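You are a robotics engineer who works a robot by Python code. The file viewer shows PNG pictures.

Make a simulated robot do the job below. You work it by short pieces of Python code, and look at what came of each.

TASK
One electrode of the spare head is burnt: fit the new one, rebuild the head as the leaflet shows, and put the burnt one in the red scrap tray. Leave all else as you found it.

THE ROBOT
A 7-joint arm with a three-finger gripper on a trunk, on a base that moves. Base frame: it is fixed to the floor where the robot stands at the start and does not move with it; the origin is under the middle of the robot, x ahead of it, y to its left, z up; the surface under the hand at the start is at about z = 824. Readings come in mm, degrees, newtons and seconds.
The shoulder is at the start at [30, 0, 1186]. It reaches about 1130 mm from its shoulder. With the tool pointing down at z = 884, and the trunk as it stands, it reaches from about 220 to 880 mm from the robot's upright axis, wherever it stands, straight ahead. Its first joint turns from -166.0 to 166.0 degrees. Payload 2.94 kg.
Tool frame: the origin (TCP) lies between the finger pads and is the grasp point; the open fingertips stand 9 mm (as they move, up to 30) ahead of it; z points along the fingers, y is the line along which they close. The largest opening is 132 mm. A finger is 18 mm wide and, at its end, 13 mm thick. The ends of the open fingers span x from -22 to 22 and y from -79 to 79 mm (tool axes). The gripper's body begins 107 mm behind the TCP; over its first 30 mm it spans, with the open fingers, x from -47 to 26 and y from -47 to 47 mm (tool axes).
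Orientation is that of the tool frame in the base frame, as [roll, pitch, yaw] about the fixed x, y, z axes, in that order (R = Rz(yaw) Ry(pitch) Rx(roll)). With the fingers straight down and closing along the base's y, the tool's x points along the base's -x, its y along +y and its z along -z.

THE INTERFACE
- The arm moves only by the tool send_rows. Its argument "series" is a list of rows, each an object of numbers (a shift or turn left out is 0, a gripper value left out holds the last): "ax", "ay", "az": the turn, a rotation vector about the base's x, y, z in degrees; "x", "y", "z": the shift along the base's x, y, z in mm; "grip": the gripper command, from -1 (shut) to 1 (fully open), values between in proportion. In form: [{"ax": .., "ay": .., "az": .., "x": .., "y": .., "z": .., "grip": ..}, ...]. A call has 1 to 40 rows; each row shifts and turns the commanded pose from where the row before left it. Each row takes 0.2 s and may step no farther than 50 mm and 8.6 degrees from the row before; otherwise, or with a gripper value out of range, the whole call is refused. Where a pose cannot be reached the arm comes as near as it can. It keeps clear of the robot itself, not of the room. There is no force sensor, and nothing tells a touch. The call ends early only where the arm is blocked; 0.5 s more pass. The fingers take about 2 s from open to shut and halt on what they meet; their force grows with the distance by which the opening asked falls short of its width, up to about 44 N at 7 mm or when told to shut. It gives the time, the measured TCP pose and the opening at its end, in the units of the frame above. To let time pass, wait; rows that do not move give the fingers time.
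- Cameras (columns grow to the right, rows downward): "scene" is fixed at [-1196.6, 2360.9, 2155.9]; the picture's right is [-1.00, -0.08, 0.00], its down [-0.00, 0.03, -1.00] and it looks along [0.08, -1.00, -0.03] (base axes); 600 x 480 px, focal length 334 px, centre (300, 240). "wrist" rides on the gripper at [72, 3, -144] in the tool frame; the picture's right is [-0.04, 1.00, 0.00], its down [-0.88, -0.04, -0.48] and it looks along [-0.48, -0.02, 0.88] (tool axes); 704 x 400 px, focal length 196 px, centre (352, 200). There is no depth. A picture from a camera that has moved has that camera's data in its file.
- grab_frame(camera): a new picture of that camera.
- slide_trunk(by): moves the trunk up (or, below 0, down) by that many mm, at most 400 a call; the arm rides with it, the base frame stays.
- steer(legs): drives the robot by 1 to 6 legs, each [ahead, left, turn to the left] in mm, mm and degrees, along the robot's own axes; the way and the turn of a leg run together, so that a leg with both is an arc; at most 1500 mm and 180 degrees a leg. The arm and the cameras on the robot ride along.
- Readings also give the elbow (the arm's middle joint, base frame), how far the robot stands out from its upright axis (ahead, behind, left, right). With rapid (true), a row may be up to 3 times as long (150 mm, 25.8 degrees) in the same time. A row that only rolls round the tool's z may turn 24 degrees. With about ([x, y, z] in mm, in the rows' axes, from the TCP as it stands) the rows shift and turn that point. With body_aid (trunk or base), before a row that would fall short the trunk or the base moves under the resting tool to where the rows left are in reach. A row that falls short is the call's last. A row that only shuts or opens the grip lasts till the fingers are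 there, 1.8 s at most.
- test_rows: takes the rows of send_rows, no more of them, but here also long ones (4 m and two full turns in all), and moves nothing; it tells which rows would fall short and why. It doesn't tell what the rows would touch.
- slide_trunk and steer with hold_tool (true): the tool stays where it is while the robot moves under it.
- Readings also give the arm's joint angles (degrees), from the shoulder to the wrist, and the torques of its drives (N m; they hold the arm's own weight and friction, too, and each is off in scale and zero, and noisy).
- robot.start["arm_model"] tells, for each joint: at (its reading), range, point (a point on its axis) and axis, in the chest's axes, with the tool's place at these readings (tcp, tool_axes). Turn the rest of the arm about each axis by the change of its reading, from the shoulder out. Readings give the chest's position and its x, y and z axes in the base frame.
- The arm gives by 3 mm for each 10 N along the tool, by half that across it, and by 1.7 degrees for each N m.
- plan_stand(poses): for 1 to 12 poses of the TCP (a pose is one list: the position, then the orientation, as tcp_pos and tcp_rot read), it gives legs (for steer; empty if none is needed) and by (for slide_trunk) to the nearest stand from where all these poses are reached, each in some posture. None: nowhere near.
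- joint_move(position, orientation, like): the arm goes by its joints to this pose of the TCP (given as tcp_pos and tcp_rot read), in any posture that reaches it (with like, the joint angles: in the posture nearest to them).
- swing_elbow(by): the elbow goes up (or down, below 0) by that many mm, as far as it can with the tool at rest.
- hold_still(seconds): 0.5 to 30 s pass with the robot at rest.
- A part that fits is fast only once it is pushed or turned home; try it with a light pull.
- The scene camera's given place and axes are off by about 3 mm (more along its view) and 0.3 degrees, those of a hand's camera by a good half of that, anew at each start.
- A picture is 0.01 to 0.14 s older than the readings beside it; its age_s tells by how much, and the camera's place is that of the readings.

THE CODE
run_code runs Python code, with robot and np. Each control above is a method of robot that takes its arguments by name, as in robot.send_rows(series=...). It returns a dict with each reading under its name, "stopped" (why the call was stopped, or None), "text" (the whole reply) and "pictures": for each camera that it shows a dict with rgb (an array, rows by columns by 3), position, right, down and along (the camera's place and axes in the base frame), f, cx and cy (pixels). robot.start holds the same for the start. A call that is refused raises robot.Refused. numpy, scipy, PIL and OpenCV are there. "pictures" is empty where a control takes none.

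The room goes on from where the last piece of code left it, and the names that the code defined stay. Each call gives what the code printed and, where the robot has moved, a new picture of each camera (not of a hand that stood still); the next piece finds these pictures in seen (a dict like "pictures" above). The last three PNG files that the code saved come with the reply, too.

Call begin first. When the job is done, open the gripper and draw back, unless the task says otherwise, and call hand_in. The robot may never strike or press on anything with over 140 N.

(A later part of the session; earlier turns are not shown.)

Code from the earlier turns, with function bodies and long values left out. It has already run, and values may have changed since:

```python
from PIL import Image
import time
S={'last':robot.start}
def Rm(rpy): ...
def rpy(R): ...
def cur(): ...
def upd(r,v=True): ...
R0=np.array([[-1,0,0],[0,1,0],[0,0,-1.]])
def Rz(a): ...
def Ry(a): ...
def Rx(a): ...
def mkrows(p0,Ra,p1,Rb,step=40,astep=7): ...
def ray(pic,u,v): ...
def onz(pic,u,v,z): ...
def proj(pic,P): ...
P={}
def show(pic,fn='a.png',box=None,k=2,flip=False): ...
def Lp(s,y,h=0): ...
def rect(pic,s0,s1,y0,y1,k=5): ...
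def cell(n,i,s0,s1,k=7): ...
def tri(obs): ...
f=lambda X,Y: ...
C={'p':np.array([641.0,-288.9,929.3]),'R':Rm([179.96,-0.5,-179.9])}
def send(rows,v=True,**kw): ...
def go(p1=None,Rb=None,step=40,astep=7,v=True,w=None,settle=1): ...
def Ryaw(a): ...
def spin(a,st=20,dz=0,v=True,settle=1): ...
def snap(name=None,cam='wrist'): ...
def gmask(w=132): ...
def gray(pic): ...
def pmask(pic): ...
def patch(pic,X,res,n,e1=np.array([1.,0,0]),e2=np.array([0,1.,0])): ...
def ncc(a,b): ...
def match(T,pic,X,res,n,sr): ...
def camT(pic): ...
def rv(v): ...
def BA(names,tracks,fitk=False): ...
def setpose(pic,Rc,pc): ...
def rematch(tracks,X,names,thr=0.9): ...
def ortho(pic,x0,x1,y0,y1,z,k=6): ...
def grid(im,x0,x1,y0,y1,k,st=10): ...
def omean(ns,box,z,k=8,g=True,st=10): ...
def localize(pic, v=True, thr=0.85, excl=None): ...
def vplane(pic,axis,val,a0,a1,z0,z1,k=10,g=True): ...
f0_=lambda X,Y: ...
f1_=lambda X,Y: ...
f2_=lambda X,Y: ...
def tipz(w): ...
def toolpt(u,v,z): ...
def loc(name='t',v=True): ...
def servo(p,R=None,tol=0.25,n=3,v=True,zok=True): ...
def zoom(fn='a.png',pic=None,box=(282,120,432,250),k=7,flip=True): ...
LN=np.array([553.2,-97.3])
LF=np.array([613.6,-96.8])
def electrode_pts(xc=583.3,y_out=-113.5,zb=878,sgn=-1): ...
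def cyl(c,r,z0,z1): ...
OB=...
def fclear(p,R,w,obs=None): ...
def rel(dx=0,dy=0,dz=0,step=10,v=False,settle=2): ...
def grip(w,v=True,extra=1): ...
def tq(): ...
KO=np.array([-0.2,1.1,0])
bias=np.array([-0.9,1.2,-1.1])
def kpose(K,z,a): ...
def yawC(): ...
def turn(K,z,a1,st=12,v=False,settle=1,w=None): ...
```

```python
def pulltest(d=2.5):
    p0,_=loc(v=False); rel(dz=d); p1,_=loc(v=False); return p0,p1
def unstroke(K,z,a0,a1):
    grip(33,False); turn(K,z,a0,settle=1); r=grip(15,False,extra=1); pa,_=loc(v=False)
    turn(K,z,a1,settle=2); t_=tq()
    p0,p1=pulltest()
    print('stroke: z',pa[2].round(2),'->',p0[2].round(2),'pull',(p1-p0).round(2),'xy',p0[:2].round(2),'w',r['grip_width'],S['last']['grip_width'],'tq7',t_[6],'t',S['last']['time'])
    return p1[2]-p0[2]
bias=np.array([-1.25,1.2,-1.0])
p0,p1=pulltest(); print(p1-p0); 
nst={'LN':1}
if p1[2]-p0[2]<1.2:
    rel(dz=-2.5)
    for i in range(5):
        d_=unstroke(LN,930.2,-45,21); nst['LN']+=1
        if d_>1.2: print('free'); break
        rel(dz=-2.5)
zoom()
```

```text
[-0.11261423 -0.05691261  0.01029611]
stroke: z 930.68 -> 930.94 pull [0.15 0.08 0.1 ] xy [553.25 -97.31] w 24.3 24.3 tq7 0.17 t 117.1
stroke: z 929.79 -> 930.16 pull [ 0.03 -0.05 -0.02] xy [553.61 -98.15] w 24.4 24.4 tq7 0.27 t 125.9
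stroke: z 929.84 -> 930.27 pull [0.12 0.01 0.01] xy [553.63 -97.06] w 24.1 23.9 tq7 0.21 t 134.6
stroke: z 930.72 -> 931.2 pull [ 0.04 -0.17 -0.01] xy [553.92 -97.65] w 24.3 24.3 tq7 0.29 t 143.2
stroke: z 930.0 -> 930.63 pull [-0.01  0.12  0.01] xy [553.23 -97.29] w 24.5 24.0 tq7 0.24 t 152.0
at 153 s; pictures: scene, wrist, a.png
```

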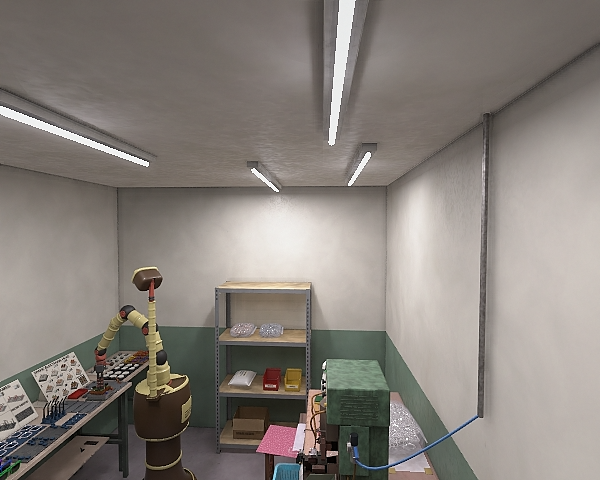

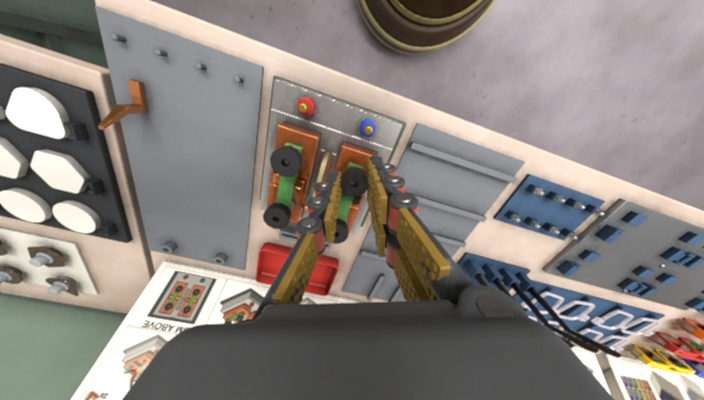

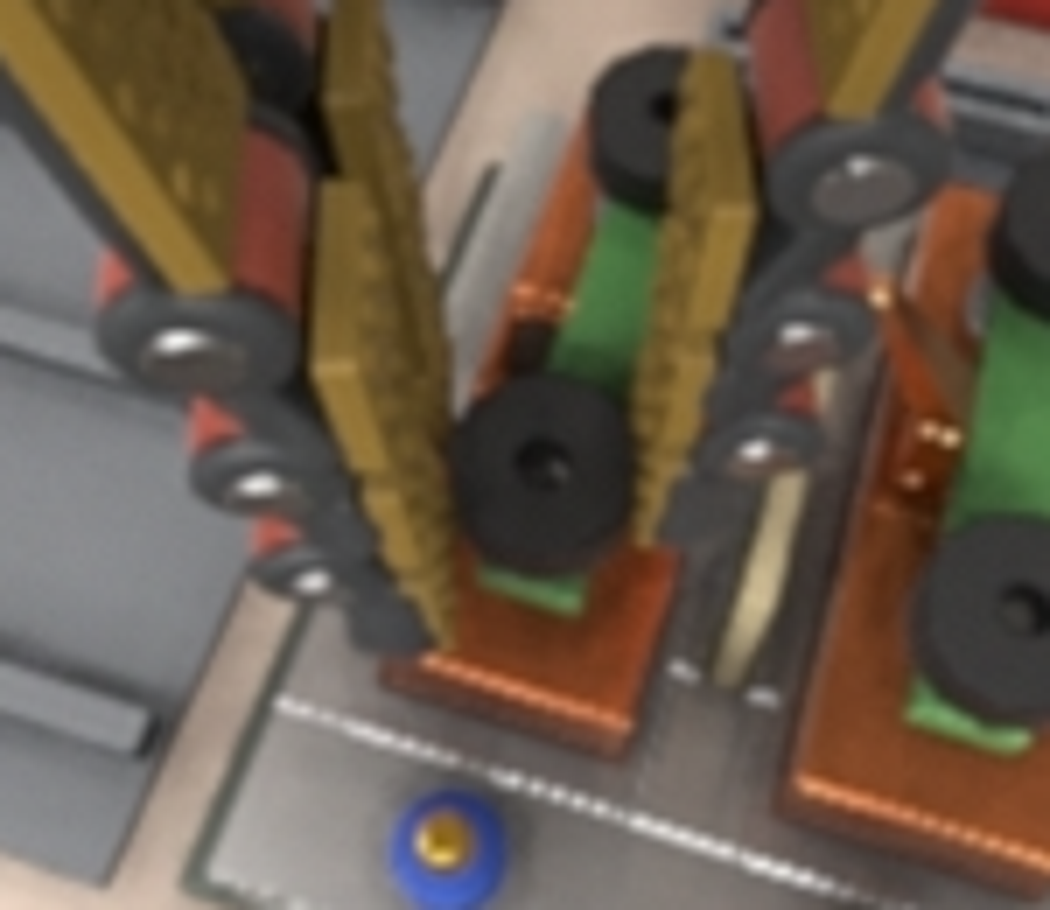

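```python
grip(36); rel(dz=40,step=20)
Rs=Rz(-90)@Ry(-40)@R0
go([583,-115,975],Rs); go([583,-140,962],Rs,settle=2); loc('s1')
Image.fromarray(vplane(P['s1'],'y',-97,645,520,865,930,10)).save('a.png')
```

```text
grip 36 -> 36.6 t 153.7
t 159.4 C [ 583. -115.  975.] err [ 1.1  1.8 -2. ] [-0.2   0.23  0.11] w 36.6 j7 130.4
t 160.3 C [ 583. -140.  962.] err [ 0.4  0.2 -1.9] [-0.2   0.23  0.11] w 36.6 j7 130.2
few 3
at 160 s; pictures: scene, wrist, a.png
```

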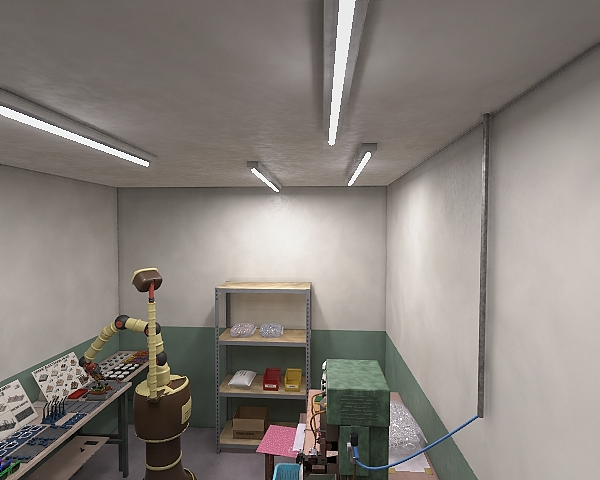

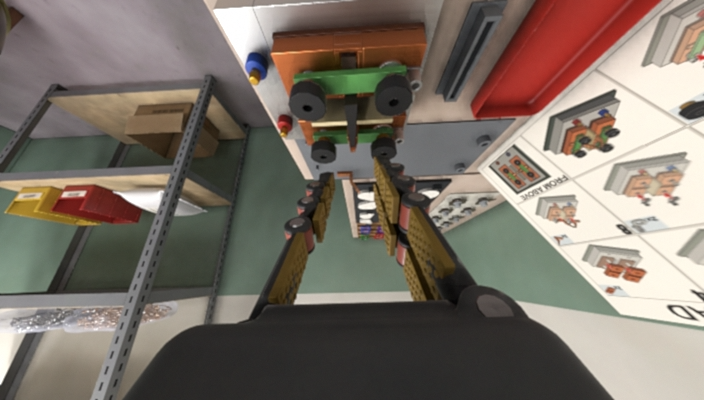

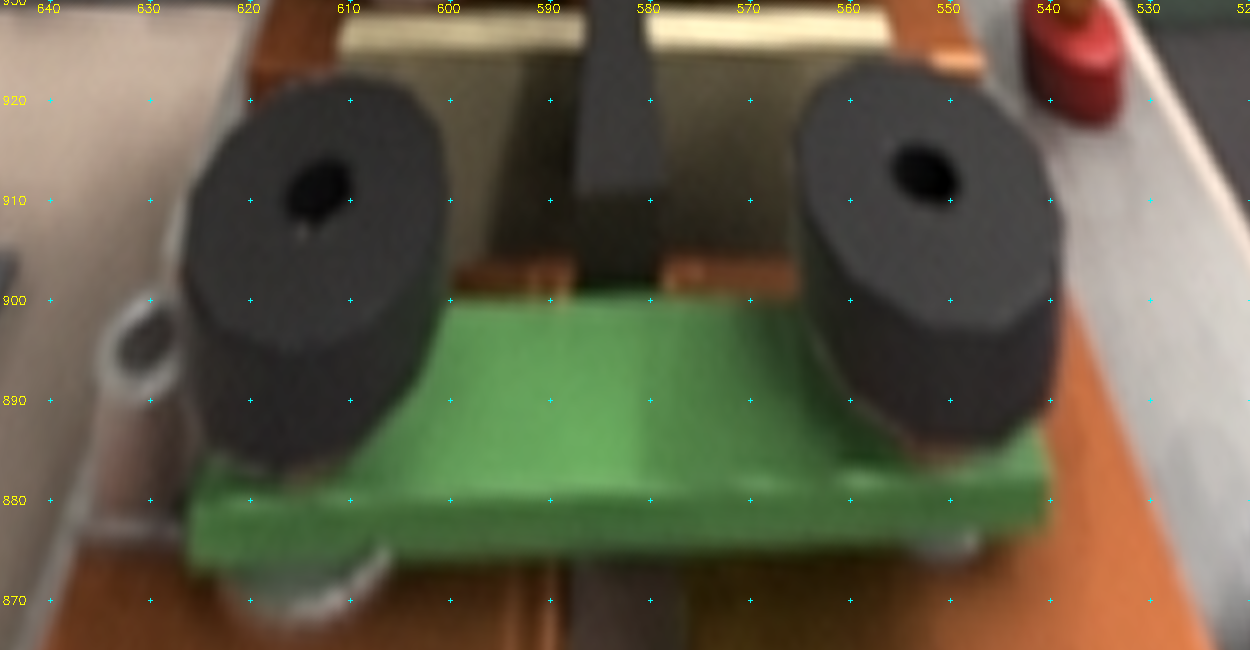

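```python
go([583,-115,985],Rs); go([*LN,975],Ryaw(-45)); go(kpose(LN,950,-45),step=15); servo([*(LN-(Ryaw(-45)@KO)[:2]),950],Ryaw(-45),tol=0.4,n=2)
go(kpose(LN,931,-45),Ryaw(-45),step=7)
t0=time.time()
for i in range(8):
    d_=unstroke(LN,931,-45,21); nst['LN']+=1
    if d_>1.2: print('free'); break
    rel(dz=-2.5)
print(nst,time.time()-t0); zoom()
```

```text
t 161.3 C [ 583. -115.  985.] err [ 1.6  0.2 -1.1] [-0.2   0.23  0.11] w 36.6 j7 129.5
t 164.3 C [553.2 -97.3 975. ] err [ 2.1 -0.  -1.2] [ 0.   -0.28  0.  ] w 36.6 j7 34.2
t 166.0 C [553.5 -99.1 951. ] err [ 0.1  0.2 -0.1] [ 0.   -0.28  0.  ] w 36.6 j7 34.0
servo 2 at [552.11 -97.34 950.49] err [-0.17  0.6   0.49] rot [-0.42 -0.14  0.07] C [552.34 -98.48 951.07]
t 168.5 C [553.5 -99.1 932. ] err [-0.5  0.  -1.2] [ 0.07  0.07 -0.  ] w 36.6 j7 34.2
stroke: z 929.53 -> 929.79 pull [-0.02  0.12  0.03] xy [553.5  -98.37] w 23.9 23.9 tq7 0.12 t 174.5
stroke: z 930.25 -> 930.71 pull [0.1  0.1  0.04] xy [554.14 -97.11] w 24.6 23.8 tq7 0.16 t 183.0
stroke: z 930.24 -> 930.79 pull [-0.04 -0.06  0.01] xy [553.45 -98.05] w 24.1 24.1 tq7 0.22 t 191.7
stroke: z 929.51 -> 929.99 pull [-0.07  0.04 -0.  ] xy [553.3  -97.47] w 23.9 23.9 tq7 0.22 t 200.6
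stroke: z 929.58 -> 929.96 pull [-0.01 -0.02 -0.  ] xy [553.74 -98.18] w 24.3 24.3 tq7 0.25 t 209.3
stroke: z 930.65 -> 931.15 pull [ 0.06 -0.03  0.01] xy [553.93 -96.95] w 24.4 24.0 tq7 0.17 t 217.3
stroke: z 929.72 -> 930.25 pull [0.14 0.1  0.09] xy [554.02 -98.01] w 24.5 24.5 tq7 0.25 t 226.4
stroke: z 930.46 -> 931.04 pull [-0.04  0.05 -0.04] xy [554.07 -96.93] w 24.5 24.0 tq7 0.14 t 234.8
{'LN': 14} 82.17423725128174
at 236 s; pictures: scene, wrist, a.png
```

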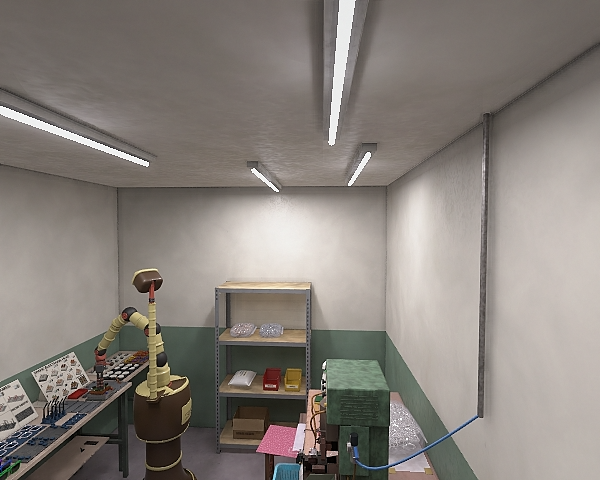

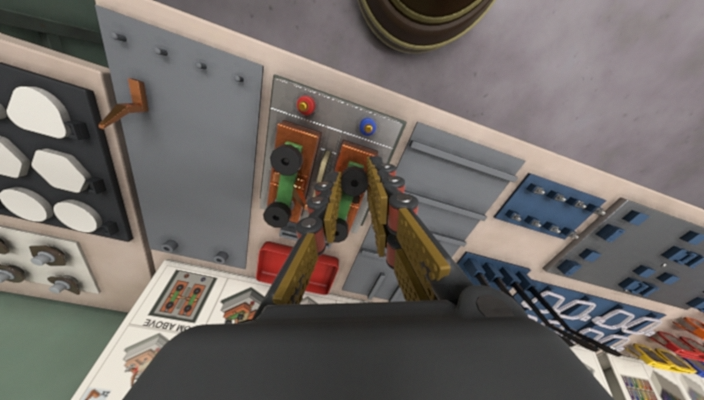

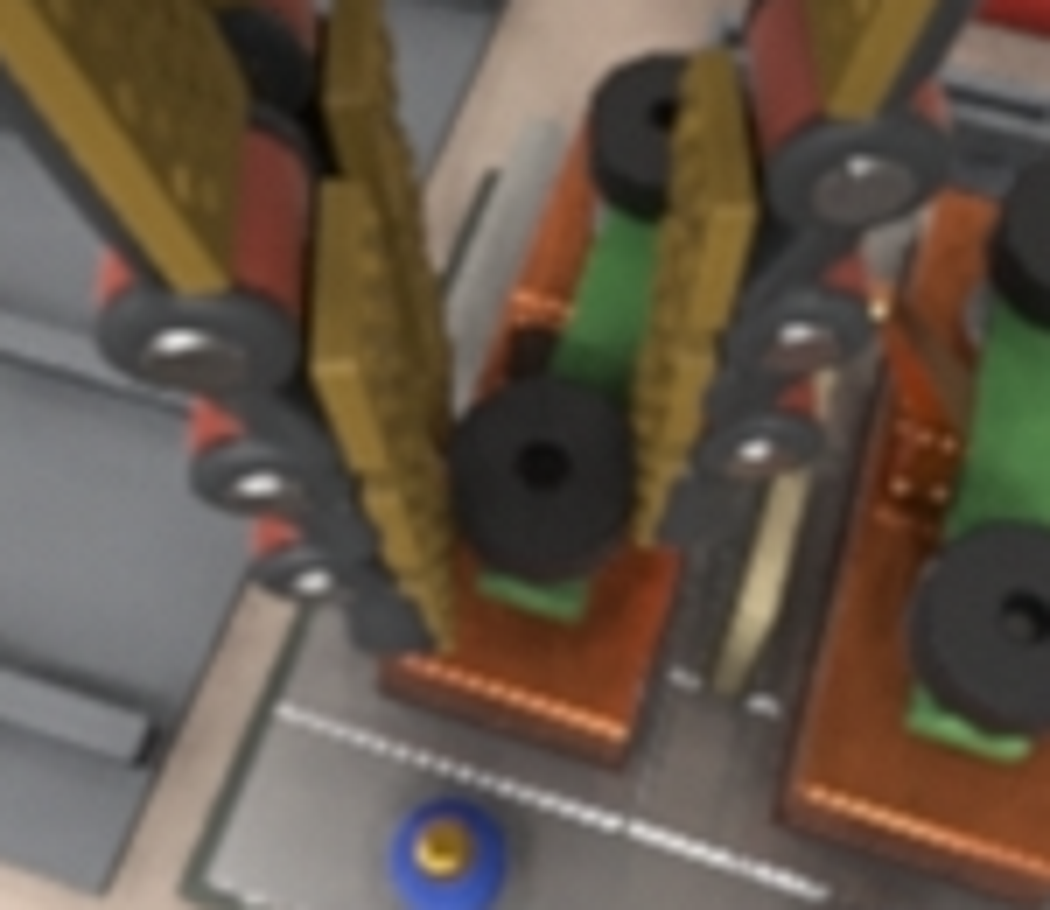

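```python
for i in range(10):
    d_=unstroke(LN,932,-45,21); nst['LN']+=1
    if d_>1.2: print('free'); break
    rel(dz=-2.5)
print(nst); zoom()
```

```text
stroke: z 931.18 -> 931.63 pull [0.09 0.08 0.07] xy [553.91 -97.91] w 24.3 24.3 tq7 0.13 t 243.8
stroke: z 930.68 -> 930.95 pull [ 0.05 -0.03  0.04] xy [552.69 -97.82] w 24.1 24.1 tq7 0.22 t 252.0
stroke: z 931.34 -> 931.97 pull [-0.04  0.04 -0.01] xy [553.79 -97.82] w 24.1 24.1 tq7 0.28 t 260.8
stroke: z 930.58 -> 931.21 pull [0.03 0.09 0.05] xy [553.65 -97.93] w 24.2 24.2 tq7 0.25 t 269.1
stroke: z 930.98 -> 931.48 pull [0.04 0.08 0.04] xy [553.87 -97.65] w 23.8 23.8 tq7 0.17 t 277.5
stroke: z 930.38 -> 930.88 pull [-0.   -0.14  0.01] xy [553.53 -98.08] w 24.3 24.3 tq7 0.16 t 286.0
stroke: z 931.73 -> 932.22 pull [-0.09 -0.04 -0.01] xy [553.34 -97.41] w 24.6 23.8 tq7 0.06 t 294.3
stroke: z 930.27 -> 931.38 pull [ 0.07 -0.1   1.84] xy [554.61 -97.86] w 24.2 24.2 tq7 0.21 t 303.3
free
{'LN': 22}
at 303 s; pictures: scene, wrist, a.png
```

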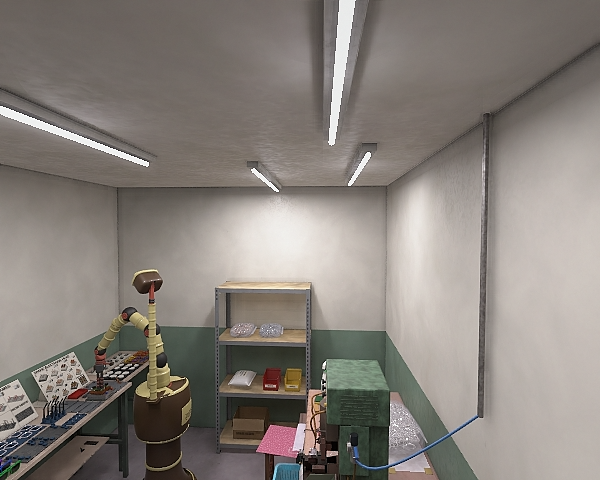

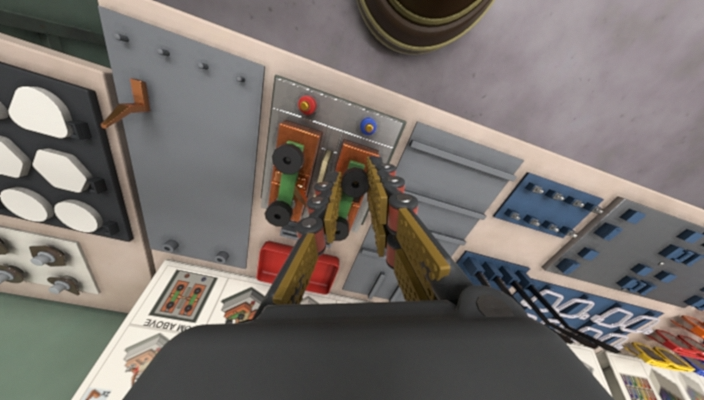

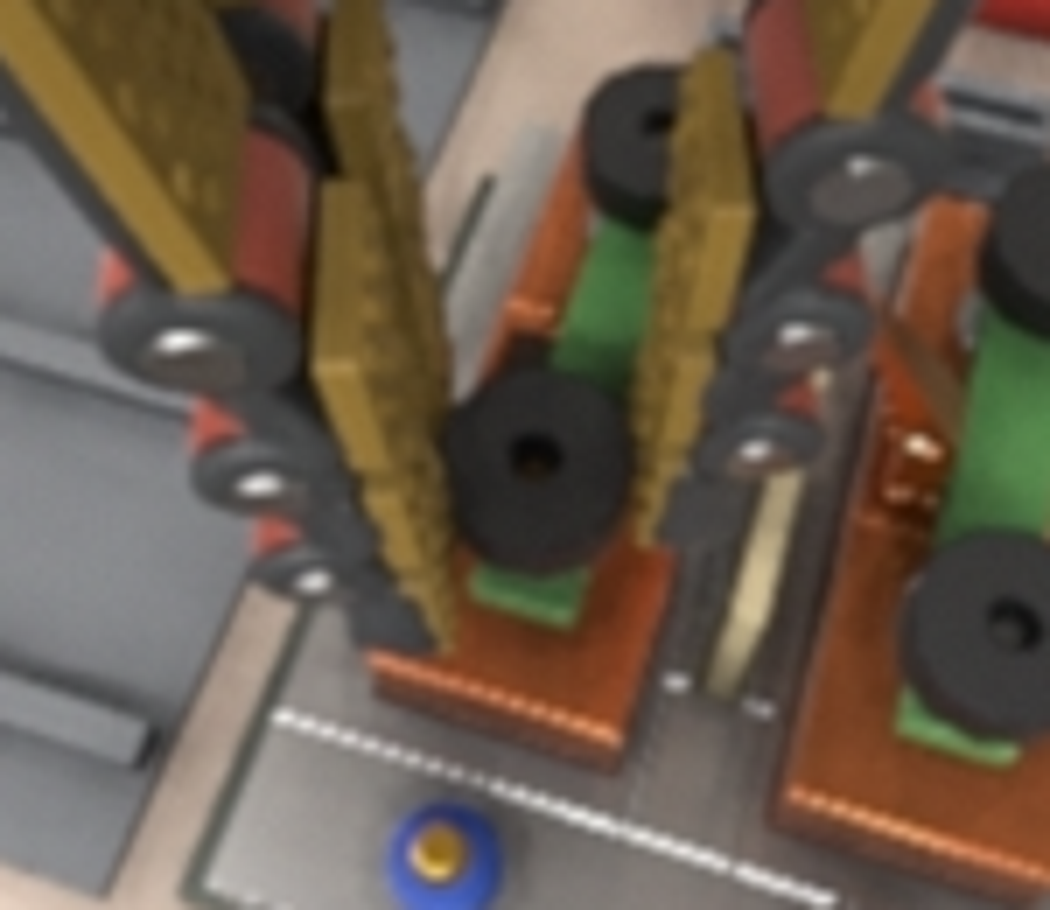

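```python
for dz in (2,3,4,5,6,10):
    rel(dz=dz,step=2.5); loc()
loc('kh1'); zoom()
```

```text
loc n 34 med 0.29 tcp [554.72 -97.81 934.75] -C [ 0.06  1.79 -2.75] tilt z [-0.17 -0.09] yaw 20.98
loc n 37 med 0.24 tcp [554.58 -97.7  938.46] -C [-0.08  1.9  -2.04] tilt z [ 0.  -0.1] yaw 20.88
loc n 38 med 0.26 tcp [555.68 -97.46 943.28] -C [ 1.02  2.13 -1.22] tilt z [ 0.01 -0.1 ] yaw 20.84
loc n 41 med 0.21 tcp [554.18 -97.62 948.47] -C [-0.48  1.98 -1.03] tilt z [ 0.03 -0.09] yaw 20.84
loc n 42 med 0.22 tcp [555.86 -98.31 954.4 ] -C [ 1.2   1.29 -1.1 ] tilt z [ 0.02 -0.1 ] yaw 20.83
loc n 44 med 0.17 tcp [554.85 -98.09 964.18] -C [ 0.19  1.51 -1.32] tilt z [ 0.02 -0.09] yaw 20.84
loc n 44 med 0.17 tcp [554.84 -98.09 964.18] -C [ 0.19  1.51 -1.32] tilt z [ 0.03 -0.09] yaw 20.83
at 309 s; pictures: scene, wrist, a.png
```

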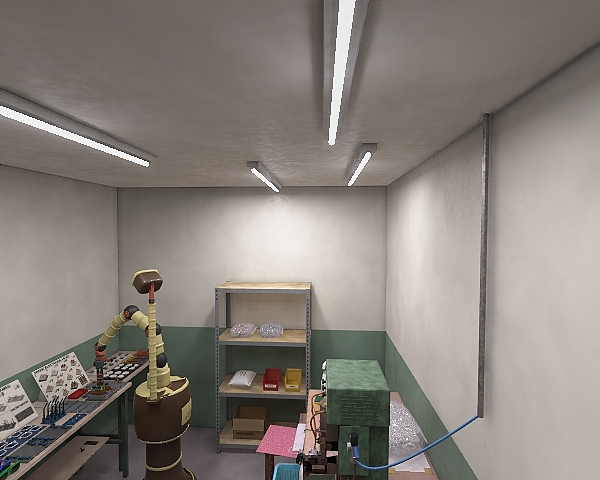

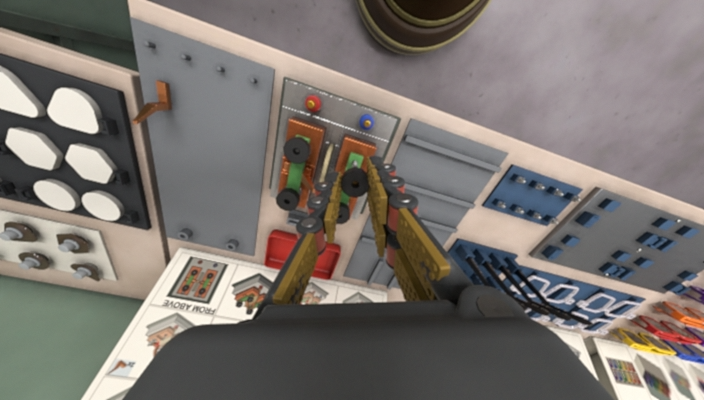

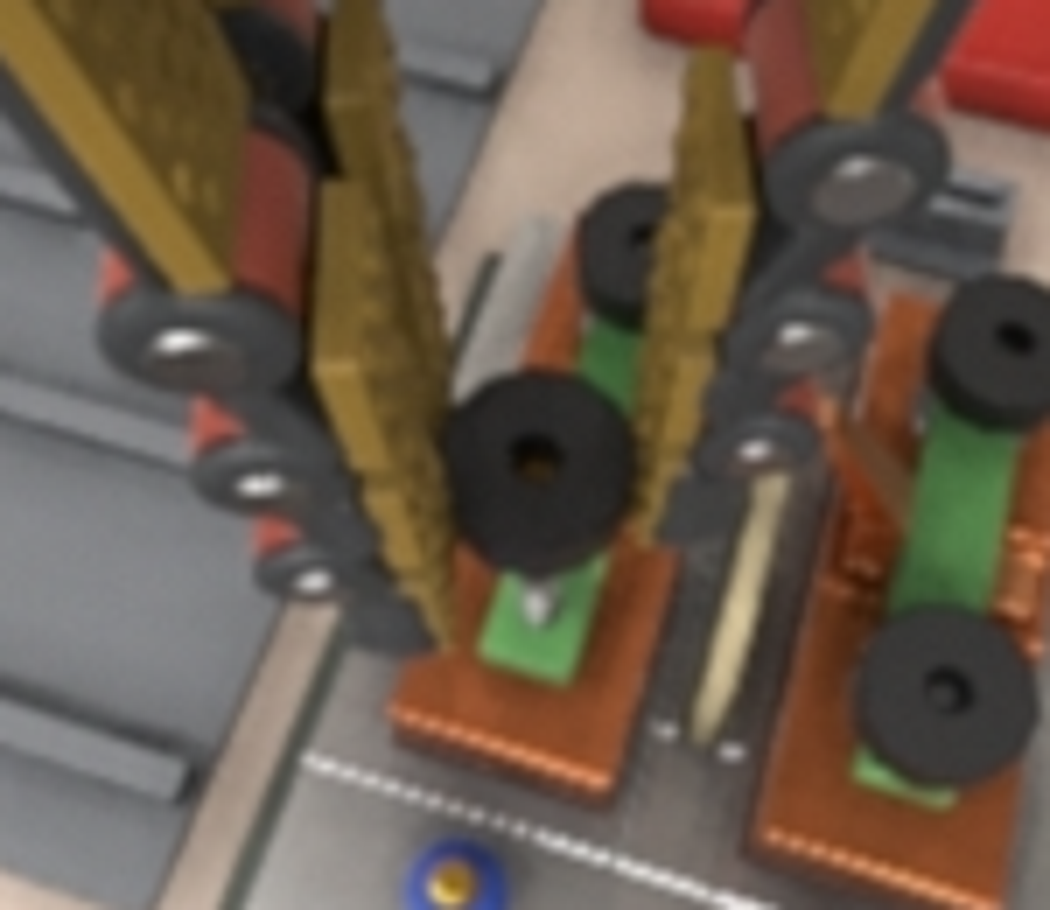

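```python
print(toolpt(355.4,185,15.5),toolpt(355.4,185,17.5))
go([540,-200,985],Ryaw(0)); go([513,-278.5,960]); go([513,-278.5,890],step=20,settle=2)
loc('pin_a')
for d in [dict(x=0.3),dict(x=0.3),dict(x=-0.3),dict(x=-0.3),dict(y=0.3),dict(y=0.3),dict(y=-0.6),dict(z=-0.5),dict(z=-0.5),dict(z=-0.5),dict(z=-1),dict(z=-1),dict(z=-1),dict(x=0)]:
    send([d,dict(x=0),dict(x=0)],False); print(d,end=' '); loc()
zoom(box=(282,100,432,230))
```

```text
[ 0.61410425  0.80735705 15.5       ] [-0.28043354  0.80439829 17.5       ]
t 311.2 C [ 540. -200.  985.] err [ 2.  -0.5  0.2] [ 0.2 -0.3  0. ] w 24.2 j7 -21.7
t 312.5 C [ 513.  -278.5  960. ] err [ 1.   1.4 -1.8] [ 0.1 -0.3  0. ] w 24.2 j7 -30.5
t 313.9 C [ 513.  -278.5  890. ] err [-0.3  0.8  1.3] [ 0.2 -0.3  0. ] w 24.2 j7 -30.5
loc n 33 med 0.44 tcp [ 512.4  -277.95  890.87] -C [-0.6   0.55  0.87] tilt z [0.27 0.12] yaw 0.03
{'x': 0.3} loc n 32 med 0.37 tcp [ 512.49 -278.17  890.48] -C [-0.81  0.33  0.48] tilt z [0.25 0.15] yaw 0.02
{'x': 0.3} loc n 33 med 0.36 tcp [ 513.55 -278.06  889.22] -C [-0.05  0.44 -0.78] tilt z [0.25 0.15] yaw 0.03
{'x': -0.3} loc n 33 med 0.42 tcp [ 513.44 -278.04  889.49] -C [ 0.14  0.46 -0.51] tilt z [0.26 0.15] yaw 0.03
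{'x': -0.3} loc n 32 med 0.34 tcp [ 513.37 -278.02  889.5 ] -C [ 0.37  0.48 -0.5 ] tilt z [0.26 0.14] yaw 0.03
{'y': 0.3} loc n 32 med 0.29 tcp [ 512.2  -278.14  888.61] -C [-0.8   0.06 -1.39] tilt z [0.26 0.15] yaw 0.02
{'y': 0.3} loc n 32 med 0.31 tcp [ 512.3  -278.09  888.58] -C [-0.7  -0.19 -1.42] tilt z [0.25 0.14] yaw 0.02
{'y': -0.6} loc n 33 med 0.33 tcp [ 512.36 -278.12  888.61] -C [-0.64  0.38 -1.39] tilt z [0.26 0.15] yaw 0.01
{'z': -0.5} loc n 32 med 0.33 tcp [ 512.32 -278.13  888.6 ] -C [-0.68  0.37 -0.9 ] tilt z [0.26 0.14] yaw 0.02
{'z': -0.5} loc n 33 med 0.4 tcp [ 513.39 -277.93  887.51] -C [ 0.39  0.57 -1.49] tilt z [0.24 0.15] yaw 0.01
{'z': -0.5} loc n 34 med 0.35 tcp [ 513.16 -277.91  886.69] -C [ 0.16  0.59 -1.81] tilt z [0.25 0.15] yaw -0.0
{'z': -1} loc n 32 med 0.37 tcp [ 513.16 -277.86  886.9 ] -C [ 0.16  0.64 -0.6 ] tilt z [0.25 0.14] yaw -0.0
{'z': -1} loc n 32 med 0.32 tcp [ 512.95 -277.88  885.91] -C [-0.05  0.62 -0.59] tilt z [0.25 0.15] yaw 0.02
{'z': -1} loc n 33 med 0.33 tcp [ 512.92 -277.81  884.82] -C [-0.08  0.69 -0.68] tilt z [0.25 0.15] yaw -0.0
{'x': 0} loc n 33 med 0.34 tcp [ 512.92 -277.78  884.86] -C [-0.08  0.72 -0.64] tilt z [0.25 0.14] yaw -0.01
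at 324 s; pictures: scene, wrist, a.png
```

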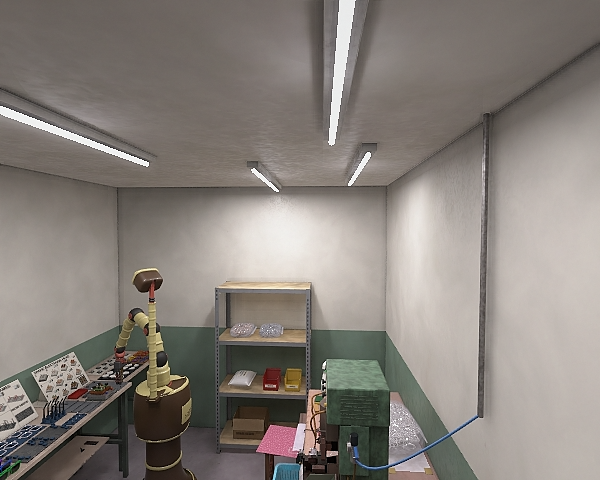

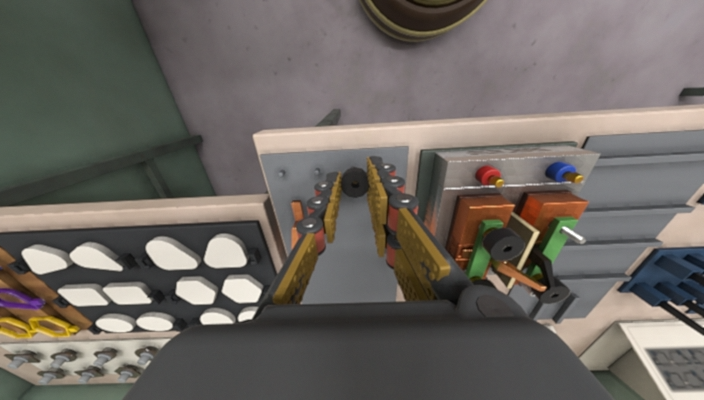

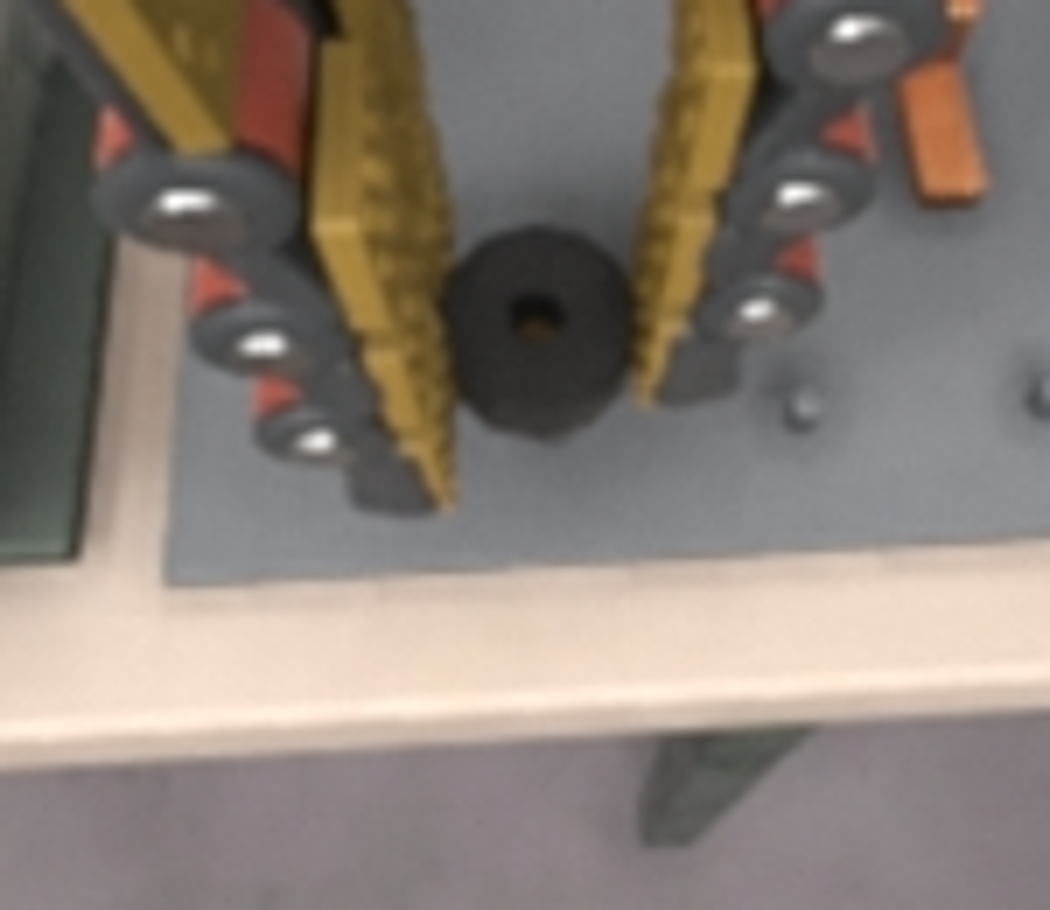

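```python
box=(500,526,-365,-230)
Image.fromarray(np.vstack([omean([n],box,832.3,10,st=5) for n in ('e1','g0','e0')])).save('b.png')
KH=np.array([0.4,0.8,0])
def lower(xy,z0,z1,st=1.5,lim=2.2,kp=0.6,v=True):
    # step down with camera checks; stop when the hand stays behind
    z=z0; off=None
    while z>z1+1e-6:
        dz=min(st,z-z1); z-=dz
        p_=P['t']['Tp']; e=np.array(xy)-p_[:2]; e=np.where(abs(e)>0.3,e*kp,0)
        send([dict(x=e[0],y=e[1],z=-dz),dict(x=0),dict(x=0)],False)
        p_,R_=loc(v=False); lag=p_[2]-C['p'][2]
        if v: print('z',p_[2].round(2),'lag',lag.round(2),'xy err',(p_[:2]-xy).round(2),'Cxy',(C['p'][:2]-xy).round(2),'tq',tq()[1:4])
        if lag>lim: return False
    return True
PIN=[np.array(a) for a in [(512.2,-240.8),(512.8,-278.5),(513.2,-316.7),(513.6,-354.9)]]
xy=PIN[1]-(Ryaw(0)@KH)[:2]
go([xy[0],xy[1]-0.5,873],step=6,settle=2); servo([*xy,872],zok=False,tol=0.35,n=4)
lower(xy,C['p'][2],858,lim=1.6); zoom()
```

```text
t 324.7 C [ 513.2 -279.8  873. ] err [ 0.6  1.6 -1.7] [ 0.2 -0.3  0. ] w 24.2 j7 -30.6
servo 1 at [ 512.97 -278.95  871.77] err [-0.23  0.35 -0.  ] rot [-0. -0. -0.] C [ 513.4  -280.21  873.  ]
z 870.77 lag -0.73 xy err [-0.44 -0.84] Cxy [ 0.2  -1.12] tq [-24.41, -32.22, -7.93]
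z 868.77 lag -1.23 xy err [ 0.64 -0.57] Cxy [ 0.46 -0.61] tq [-24.41, -32.53, -8.09]
z 866.97 lag -1.53 xy err [ 0.07 -0.16] Cxy [ 0.08 -0.27] tq [-24.34, -32.76, -7.86]
z 866.38 lag -0.62 xy err [-0.05  0.1 ] Cxy [ 0.08 -0.27] tq [-23.6, -31.59, -7.35]
z 863.94 lag -1.56 xy err [0.   0.06] Cxy [ 0.08 -0.27] tq [-23.78, -31.67, -7.27]
z 863.59 lag -0.41 xy err [0.21 0.15] Cxy [ 0.08 -0.27] tq [-23.38, -32.12, -7.97]
z 861.21 lag -1.29 xy err [0.28 0.02] Cxy [ 0.08 -0.27] tq [-23.93, -32.87, -8.03]
z 860.1 lag -0.9 xy err [ 0.41 -0.05] Cxy [ 0.08 -0.27] tq [-23.4, -31.55, -7.68]
z 860.25 lag 0.75 xy err [ 0.46 -0.1 ] Cxy [-0.17 -0.27] tq [-21.74, -29.86, -7.24]
z 860.23 lag 2.23 xy err [ 0.39 -0.14] Cxy [-0.44 -0.27] tq [-20.2, -27.38, -6.28]
at 332 s; pictures: scene, wrist, b.png, a.png
```

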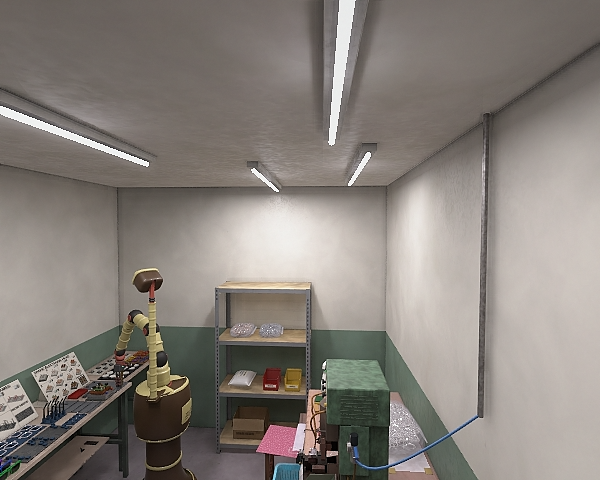

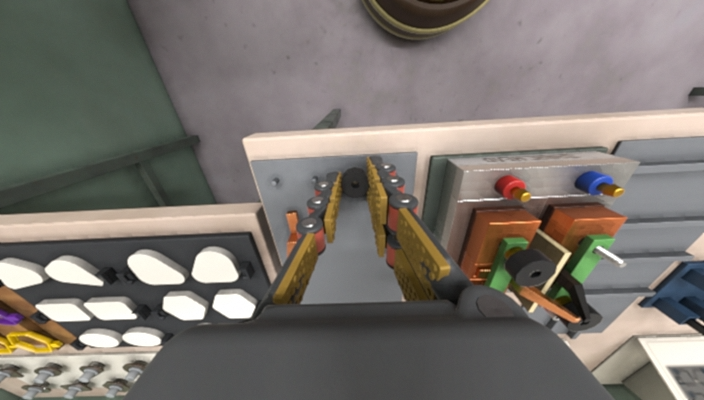

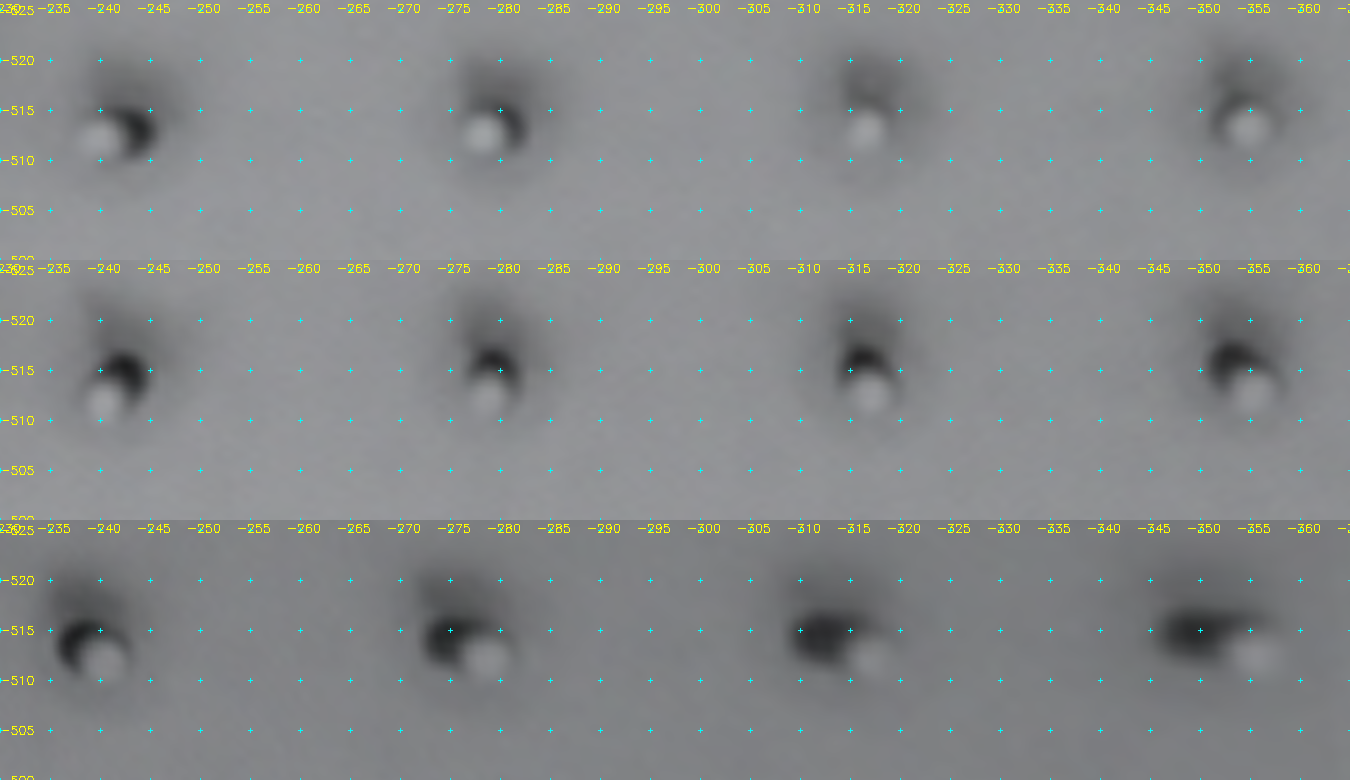

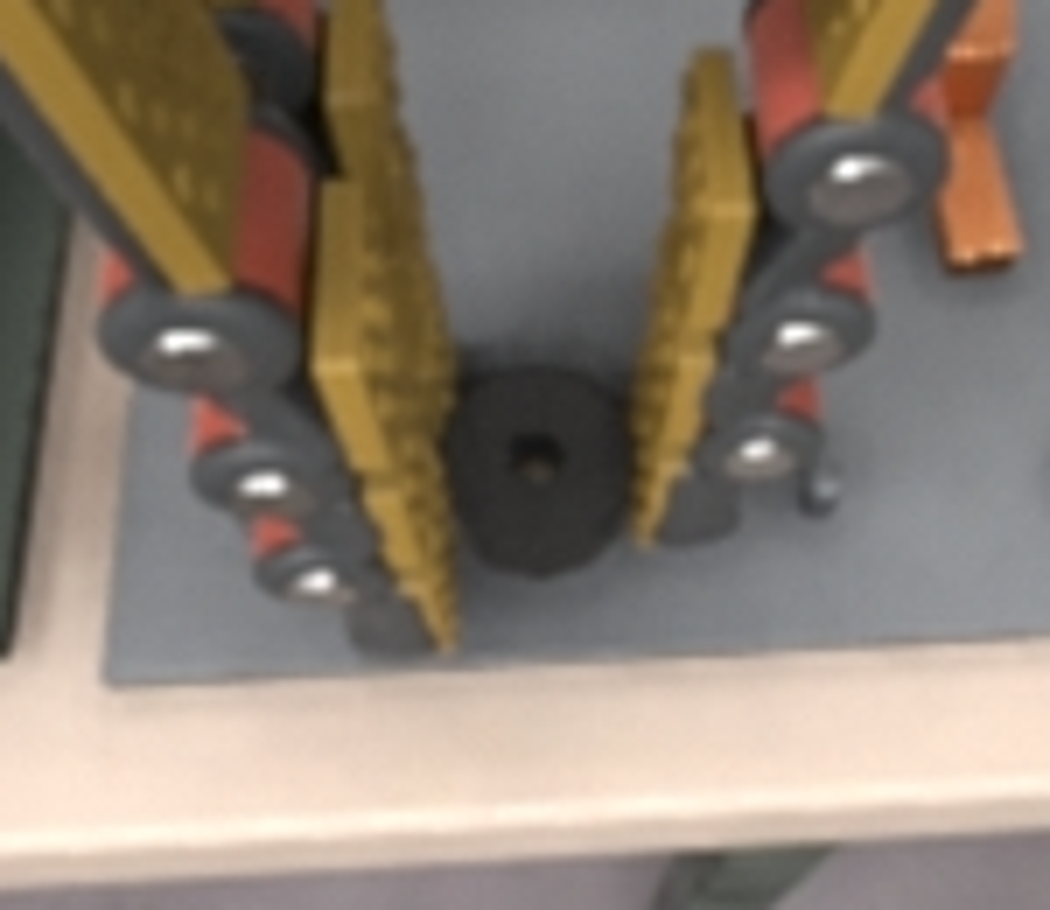

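```python
rel(dz=2.6); grip(34); rel(dz=30,step=10); loc('park1'); zoom('b.png')
go([530,-270,985]); go([*LF,985],Ryaw(-21))
go(kpose(LF,950,-21),step=15); servo([*(LF-(Ryaw(-21)@KO)[:2]),950],Ryaw(-21),tol=0.6,n=2); zoom()
```

```text
grip 34 -> 34.0 t 334.1
loc n 33 med 0.36 tcp [ 512.81 -279.47  889.29] -C [ 0.06  0.1  -1.31] tilt z [-0.14  0.14] yaw 0.0
t 336.6 C [ 530. -270.  985.] err [ 1.8  0.9 -1.3] [-0.  0.  0.] w 34.0 j7 -28.5
t 338.9 C [613.6 -96.8 985. ] err [ 1.4  1.  -2.3] [ 0.15 -0.17 -0.2 ] w 34.0 j7 11.4
t 340.1 C [614.3 -99.  951. ] err [ 0.6  1.3 -0.6] [ 0.15 -0.17 -0.2 ] w 34.0 j7 11.4
servo 1 at [612.77 -98.15 950.31] err [-0.25 -0.39  0.31] rot [ 0.1  -0.22 -0.19] C [612.21 -99.87 951.22]
at 341 s; pictures: scene, wrist, b.png, a.png
```

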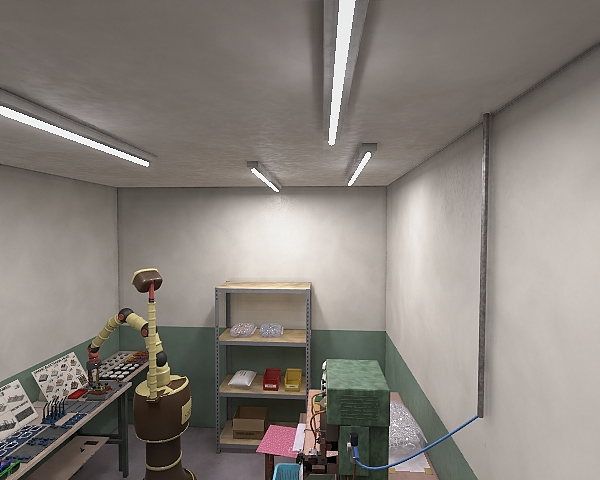

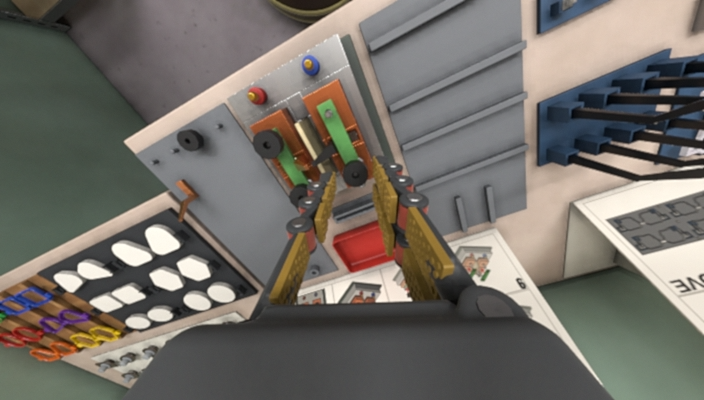

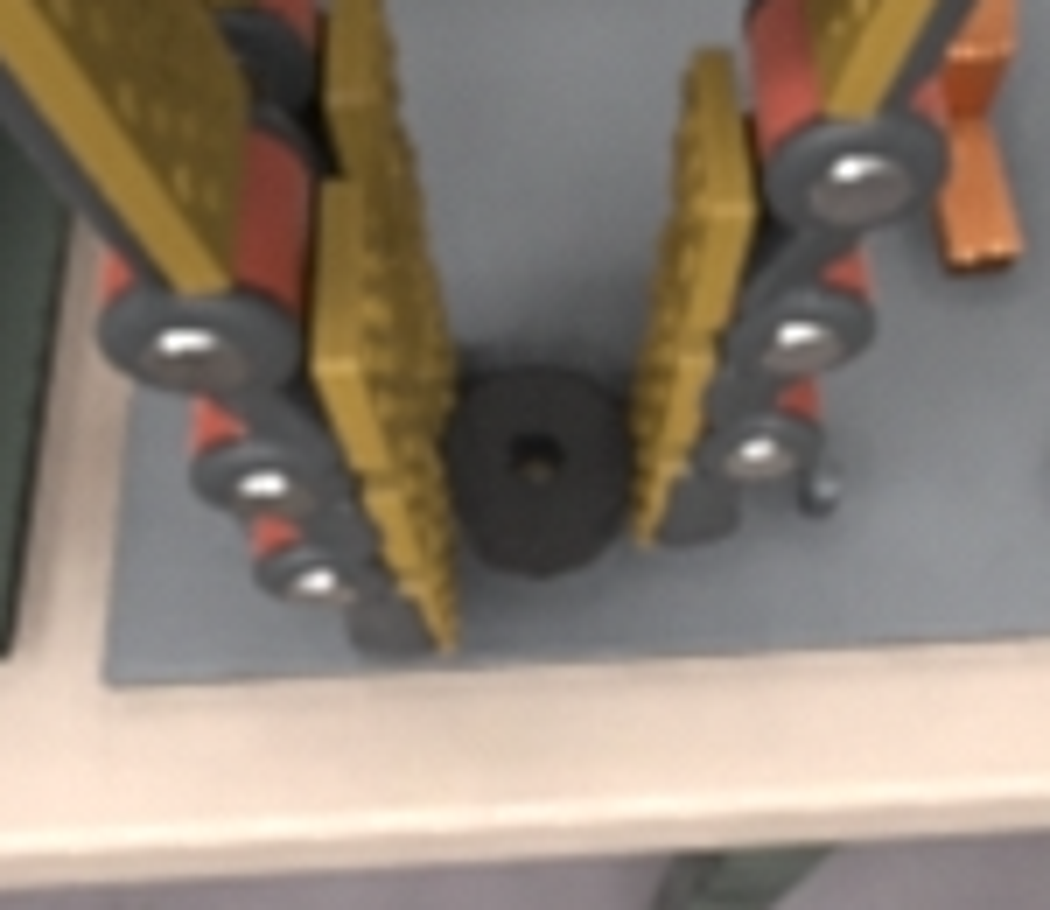

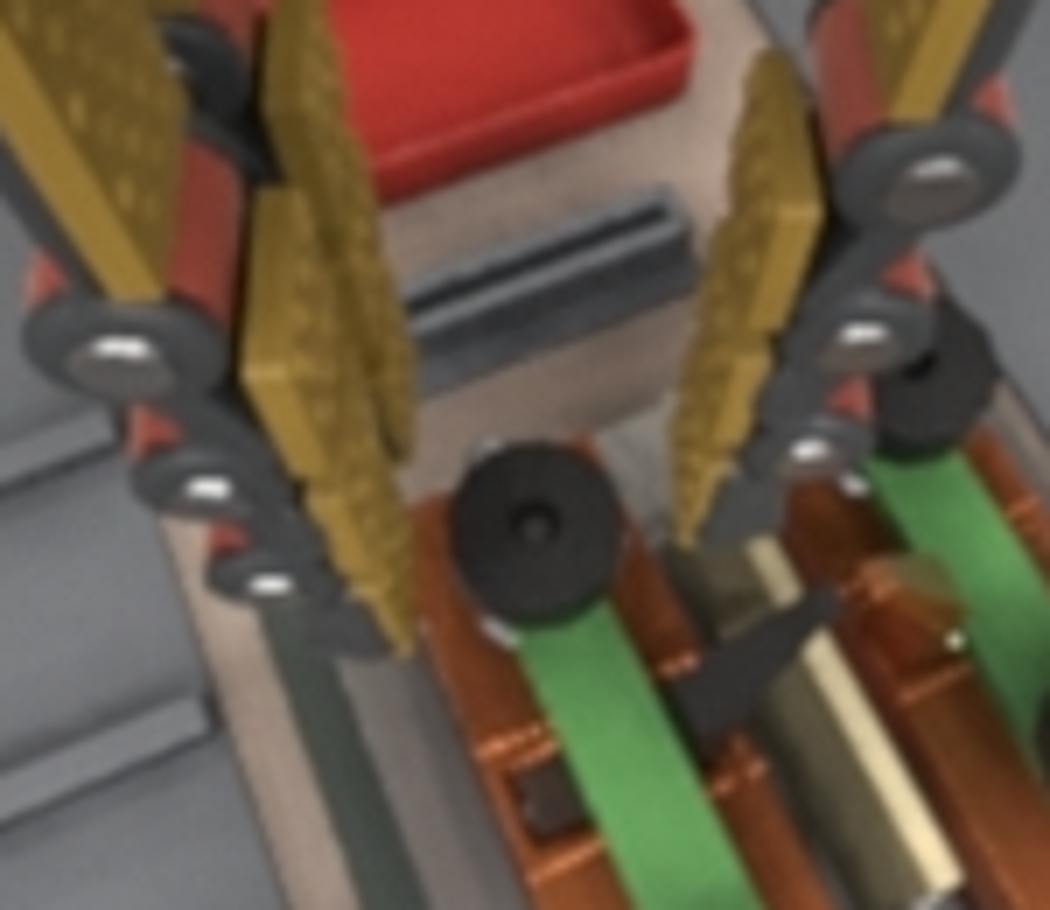

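```python
bias=np.array([0.2,1.3,-1.0])
go(kpose(LF,930.3,-21),Ryaw(-21),step=7,settle=2); loc(); print(tq())
grip(15); loc(); print(tq())
for a in (-19,-17,-14,-10,0,44):
    turn(LF,930.3,a,settle=2); loc(); print('   ',a,tq(),S['last']['grip_width'])
nst['LF']=1
for i in range(9):
    grip(33,False); turn(LF,930.6,-21); grip(15,False); r=turn(LF,930.8,45); nst['LF']+=1
    print(r['grip_width'],r['joint torques'][6],end=' | ')
loc(); zoom()
```

```text
t 341.9 C [612.8 -99.1 931.3] err [ 0.7  1.  -1.1] [ 0.15 -0.17 -0.2 ] w 34.0 j7 11.4
loc n 57 med 0.27 tcp [612.57 -96.62 930.18] -C [-0.25  2.44 -1.12] tilt z [0.19 0.11] yaw -21.18
[-1.9, -24.84, -33.59, -9.11, 0.04, -0.2, 0.17]
grip 15 -> 24.1 t 343.3
loc n 60 med 0.27 tcp [612.46 -96.69 930.66] -C [-0.36  2.36 -0.64] tilt z [0.17 0.11] yaw -21.18
[-1.85, -24.52, -33.94, -9.96, 0.19, -0.04, 0.1]
loc n 58 med 0.26 tcp [612.47 -96.68 930.53] -C [-0.38  2.39 -0.77] tilt z [0.13 0.06] yaw -19.32
    -19 [-2.48, -23.45, -33.53, -9.59, -0.09, -0.1, 0.03] 24.1
loc n 58 med 0.25 tcp [612.56 -96.69 930.62] -C [-0.33  2.41 -0.68] tilt z [0.05 0.02] yaw -17.4
    -17 [-2.56, -23.42, -33.24, -9.52, -0.2, -0.16, 0.15] 24.1
loc n 61 med 0.25 tcp [612.55 -96.65 930.63] -C [-0.39  2.47 -0.67] tilt z [ 0.01 -0.04] yaw -14.34
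    -14 [-0.51, -23.77, -33.21, -9.45, -0.61, -0.35, 0.19] 24.1
loc n 63 med 0.23 tcp [612.52 -96.71 930.9 ] -C [-0.49  2.44 -0.4 ] tilt z [-0.   -0.05] yaw -10.39
    -10 [-0.48, -24.21, -33.06, -9.4, -0.66, -0.45, 0.12] 24.1
loc n 67 med 0.27 tcp [612.51 -96.82 930.99] -C [-0.69  2.38 -0.31] tilt z [-0.02 -0.14] yaw -0.1
    0 [-2.78, -24.0, -34.4, -10.7, -0.15, -0.66, 0.16] 24.1
loc n 22 med 0.36 tcp [612.77 -97.14 930.98] -C [-1.25  1.89 -0.32] tilt z [-0.05 -0.11] yaw 43.95
    44 [-2.97, -23.81, -34.36, -10.55, 0.19, -0.62, 0.14] 24.1
24.2 0.25 | 23.9 0.26 | 24.1 0.25 | 24.0 0.18 | 24.1 0.32 | 24.2 0.23 | 24.5 0.28 | 24.0 0.23 | 24.3 0.21 | loc n 23 med 0.38 tcp [613.13 -96.88 929.17] -C [-0.91  2.14 -2.63] tilt z [ 0.07 -0.23] yaw 44.8
at 412 s; pictures: scene, wrist, a.png
```

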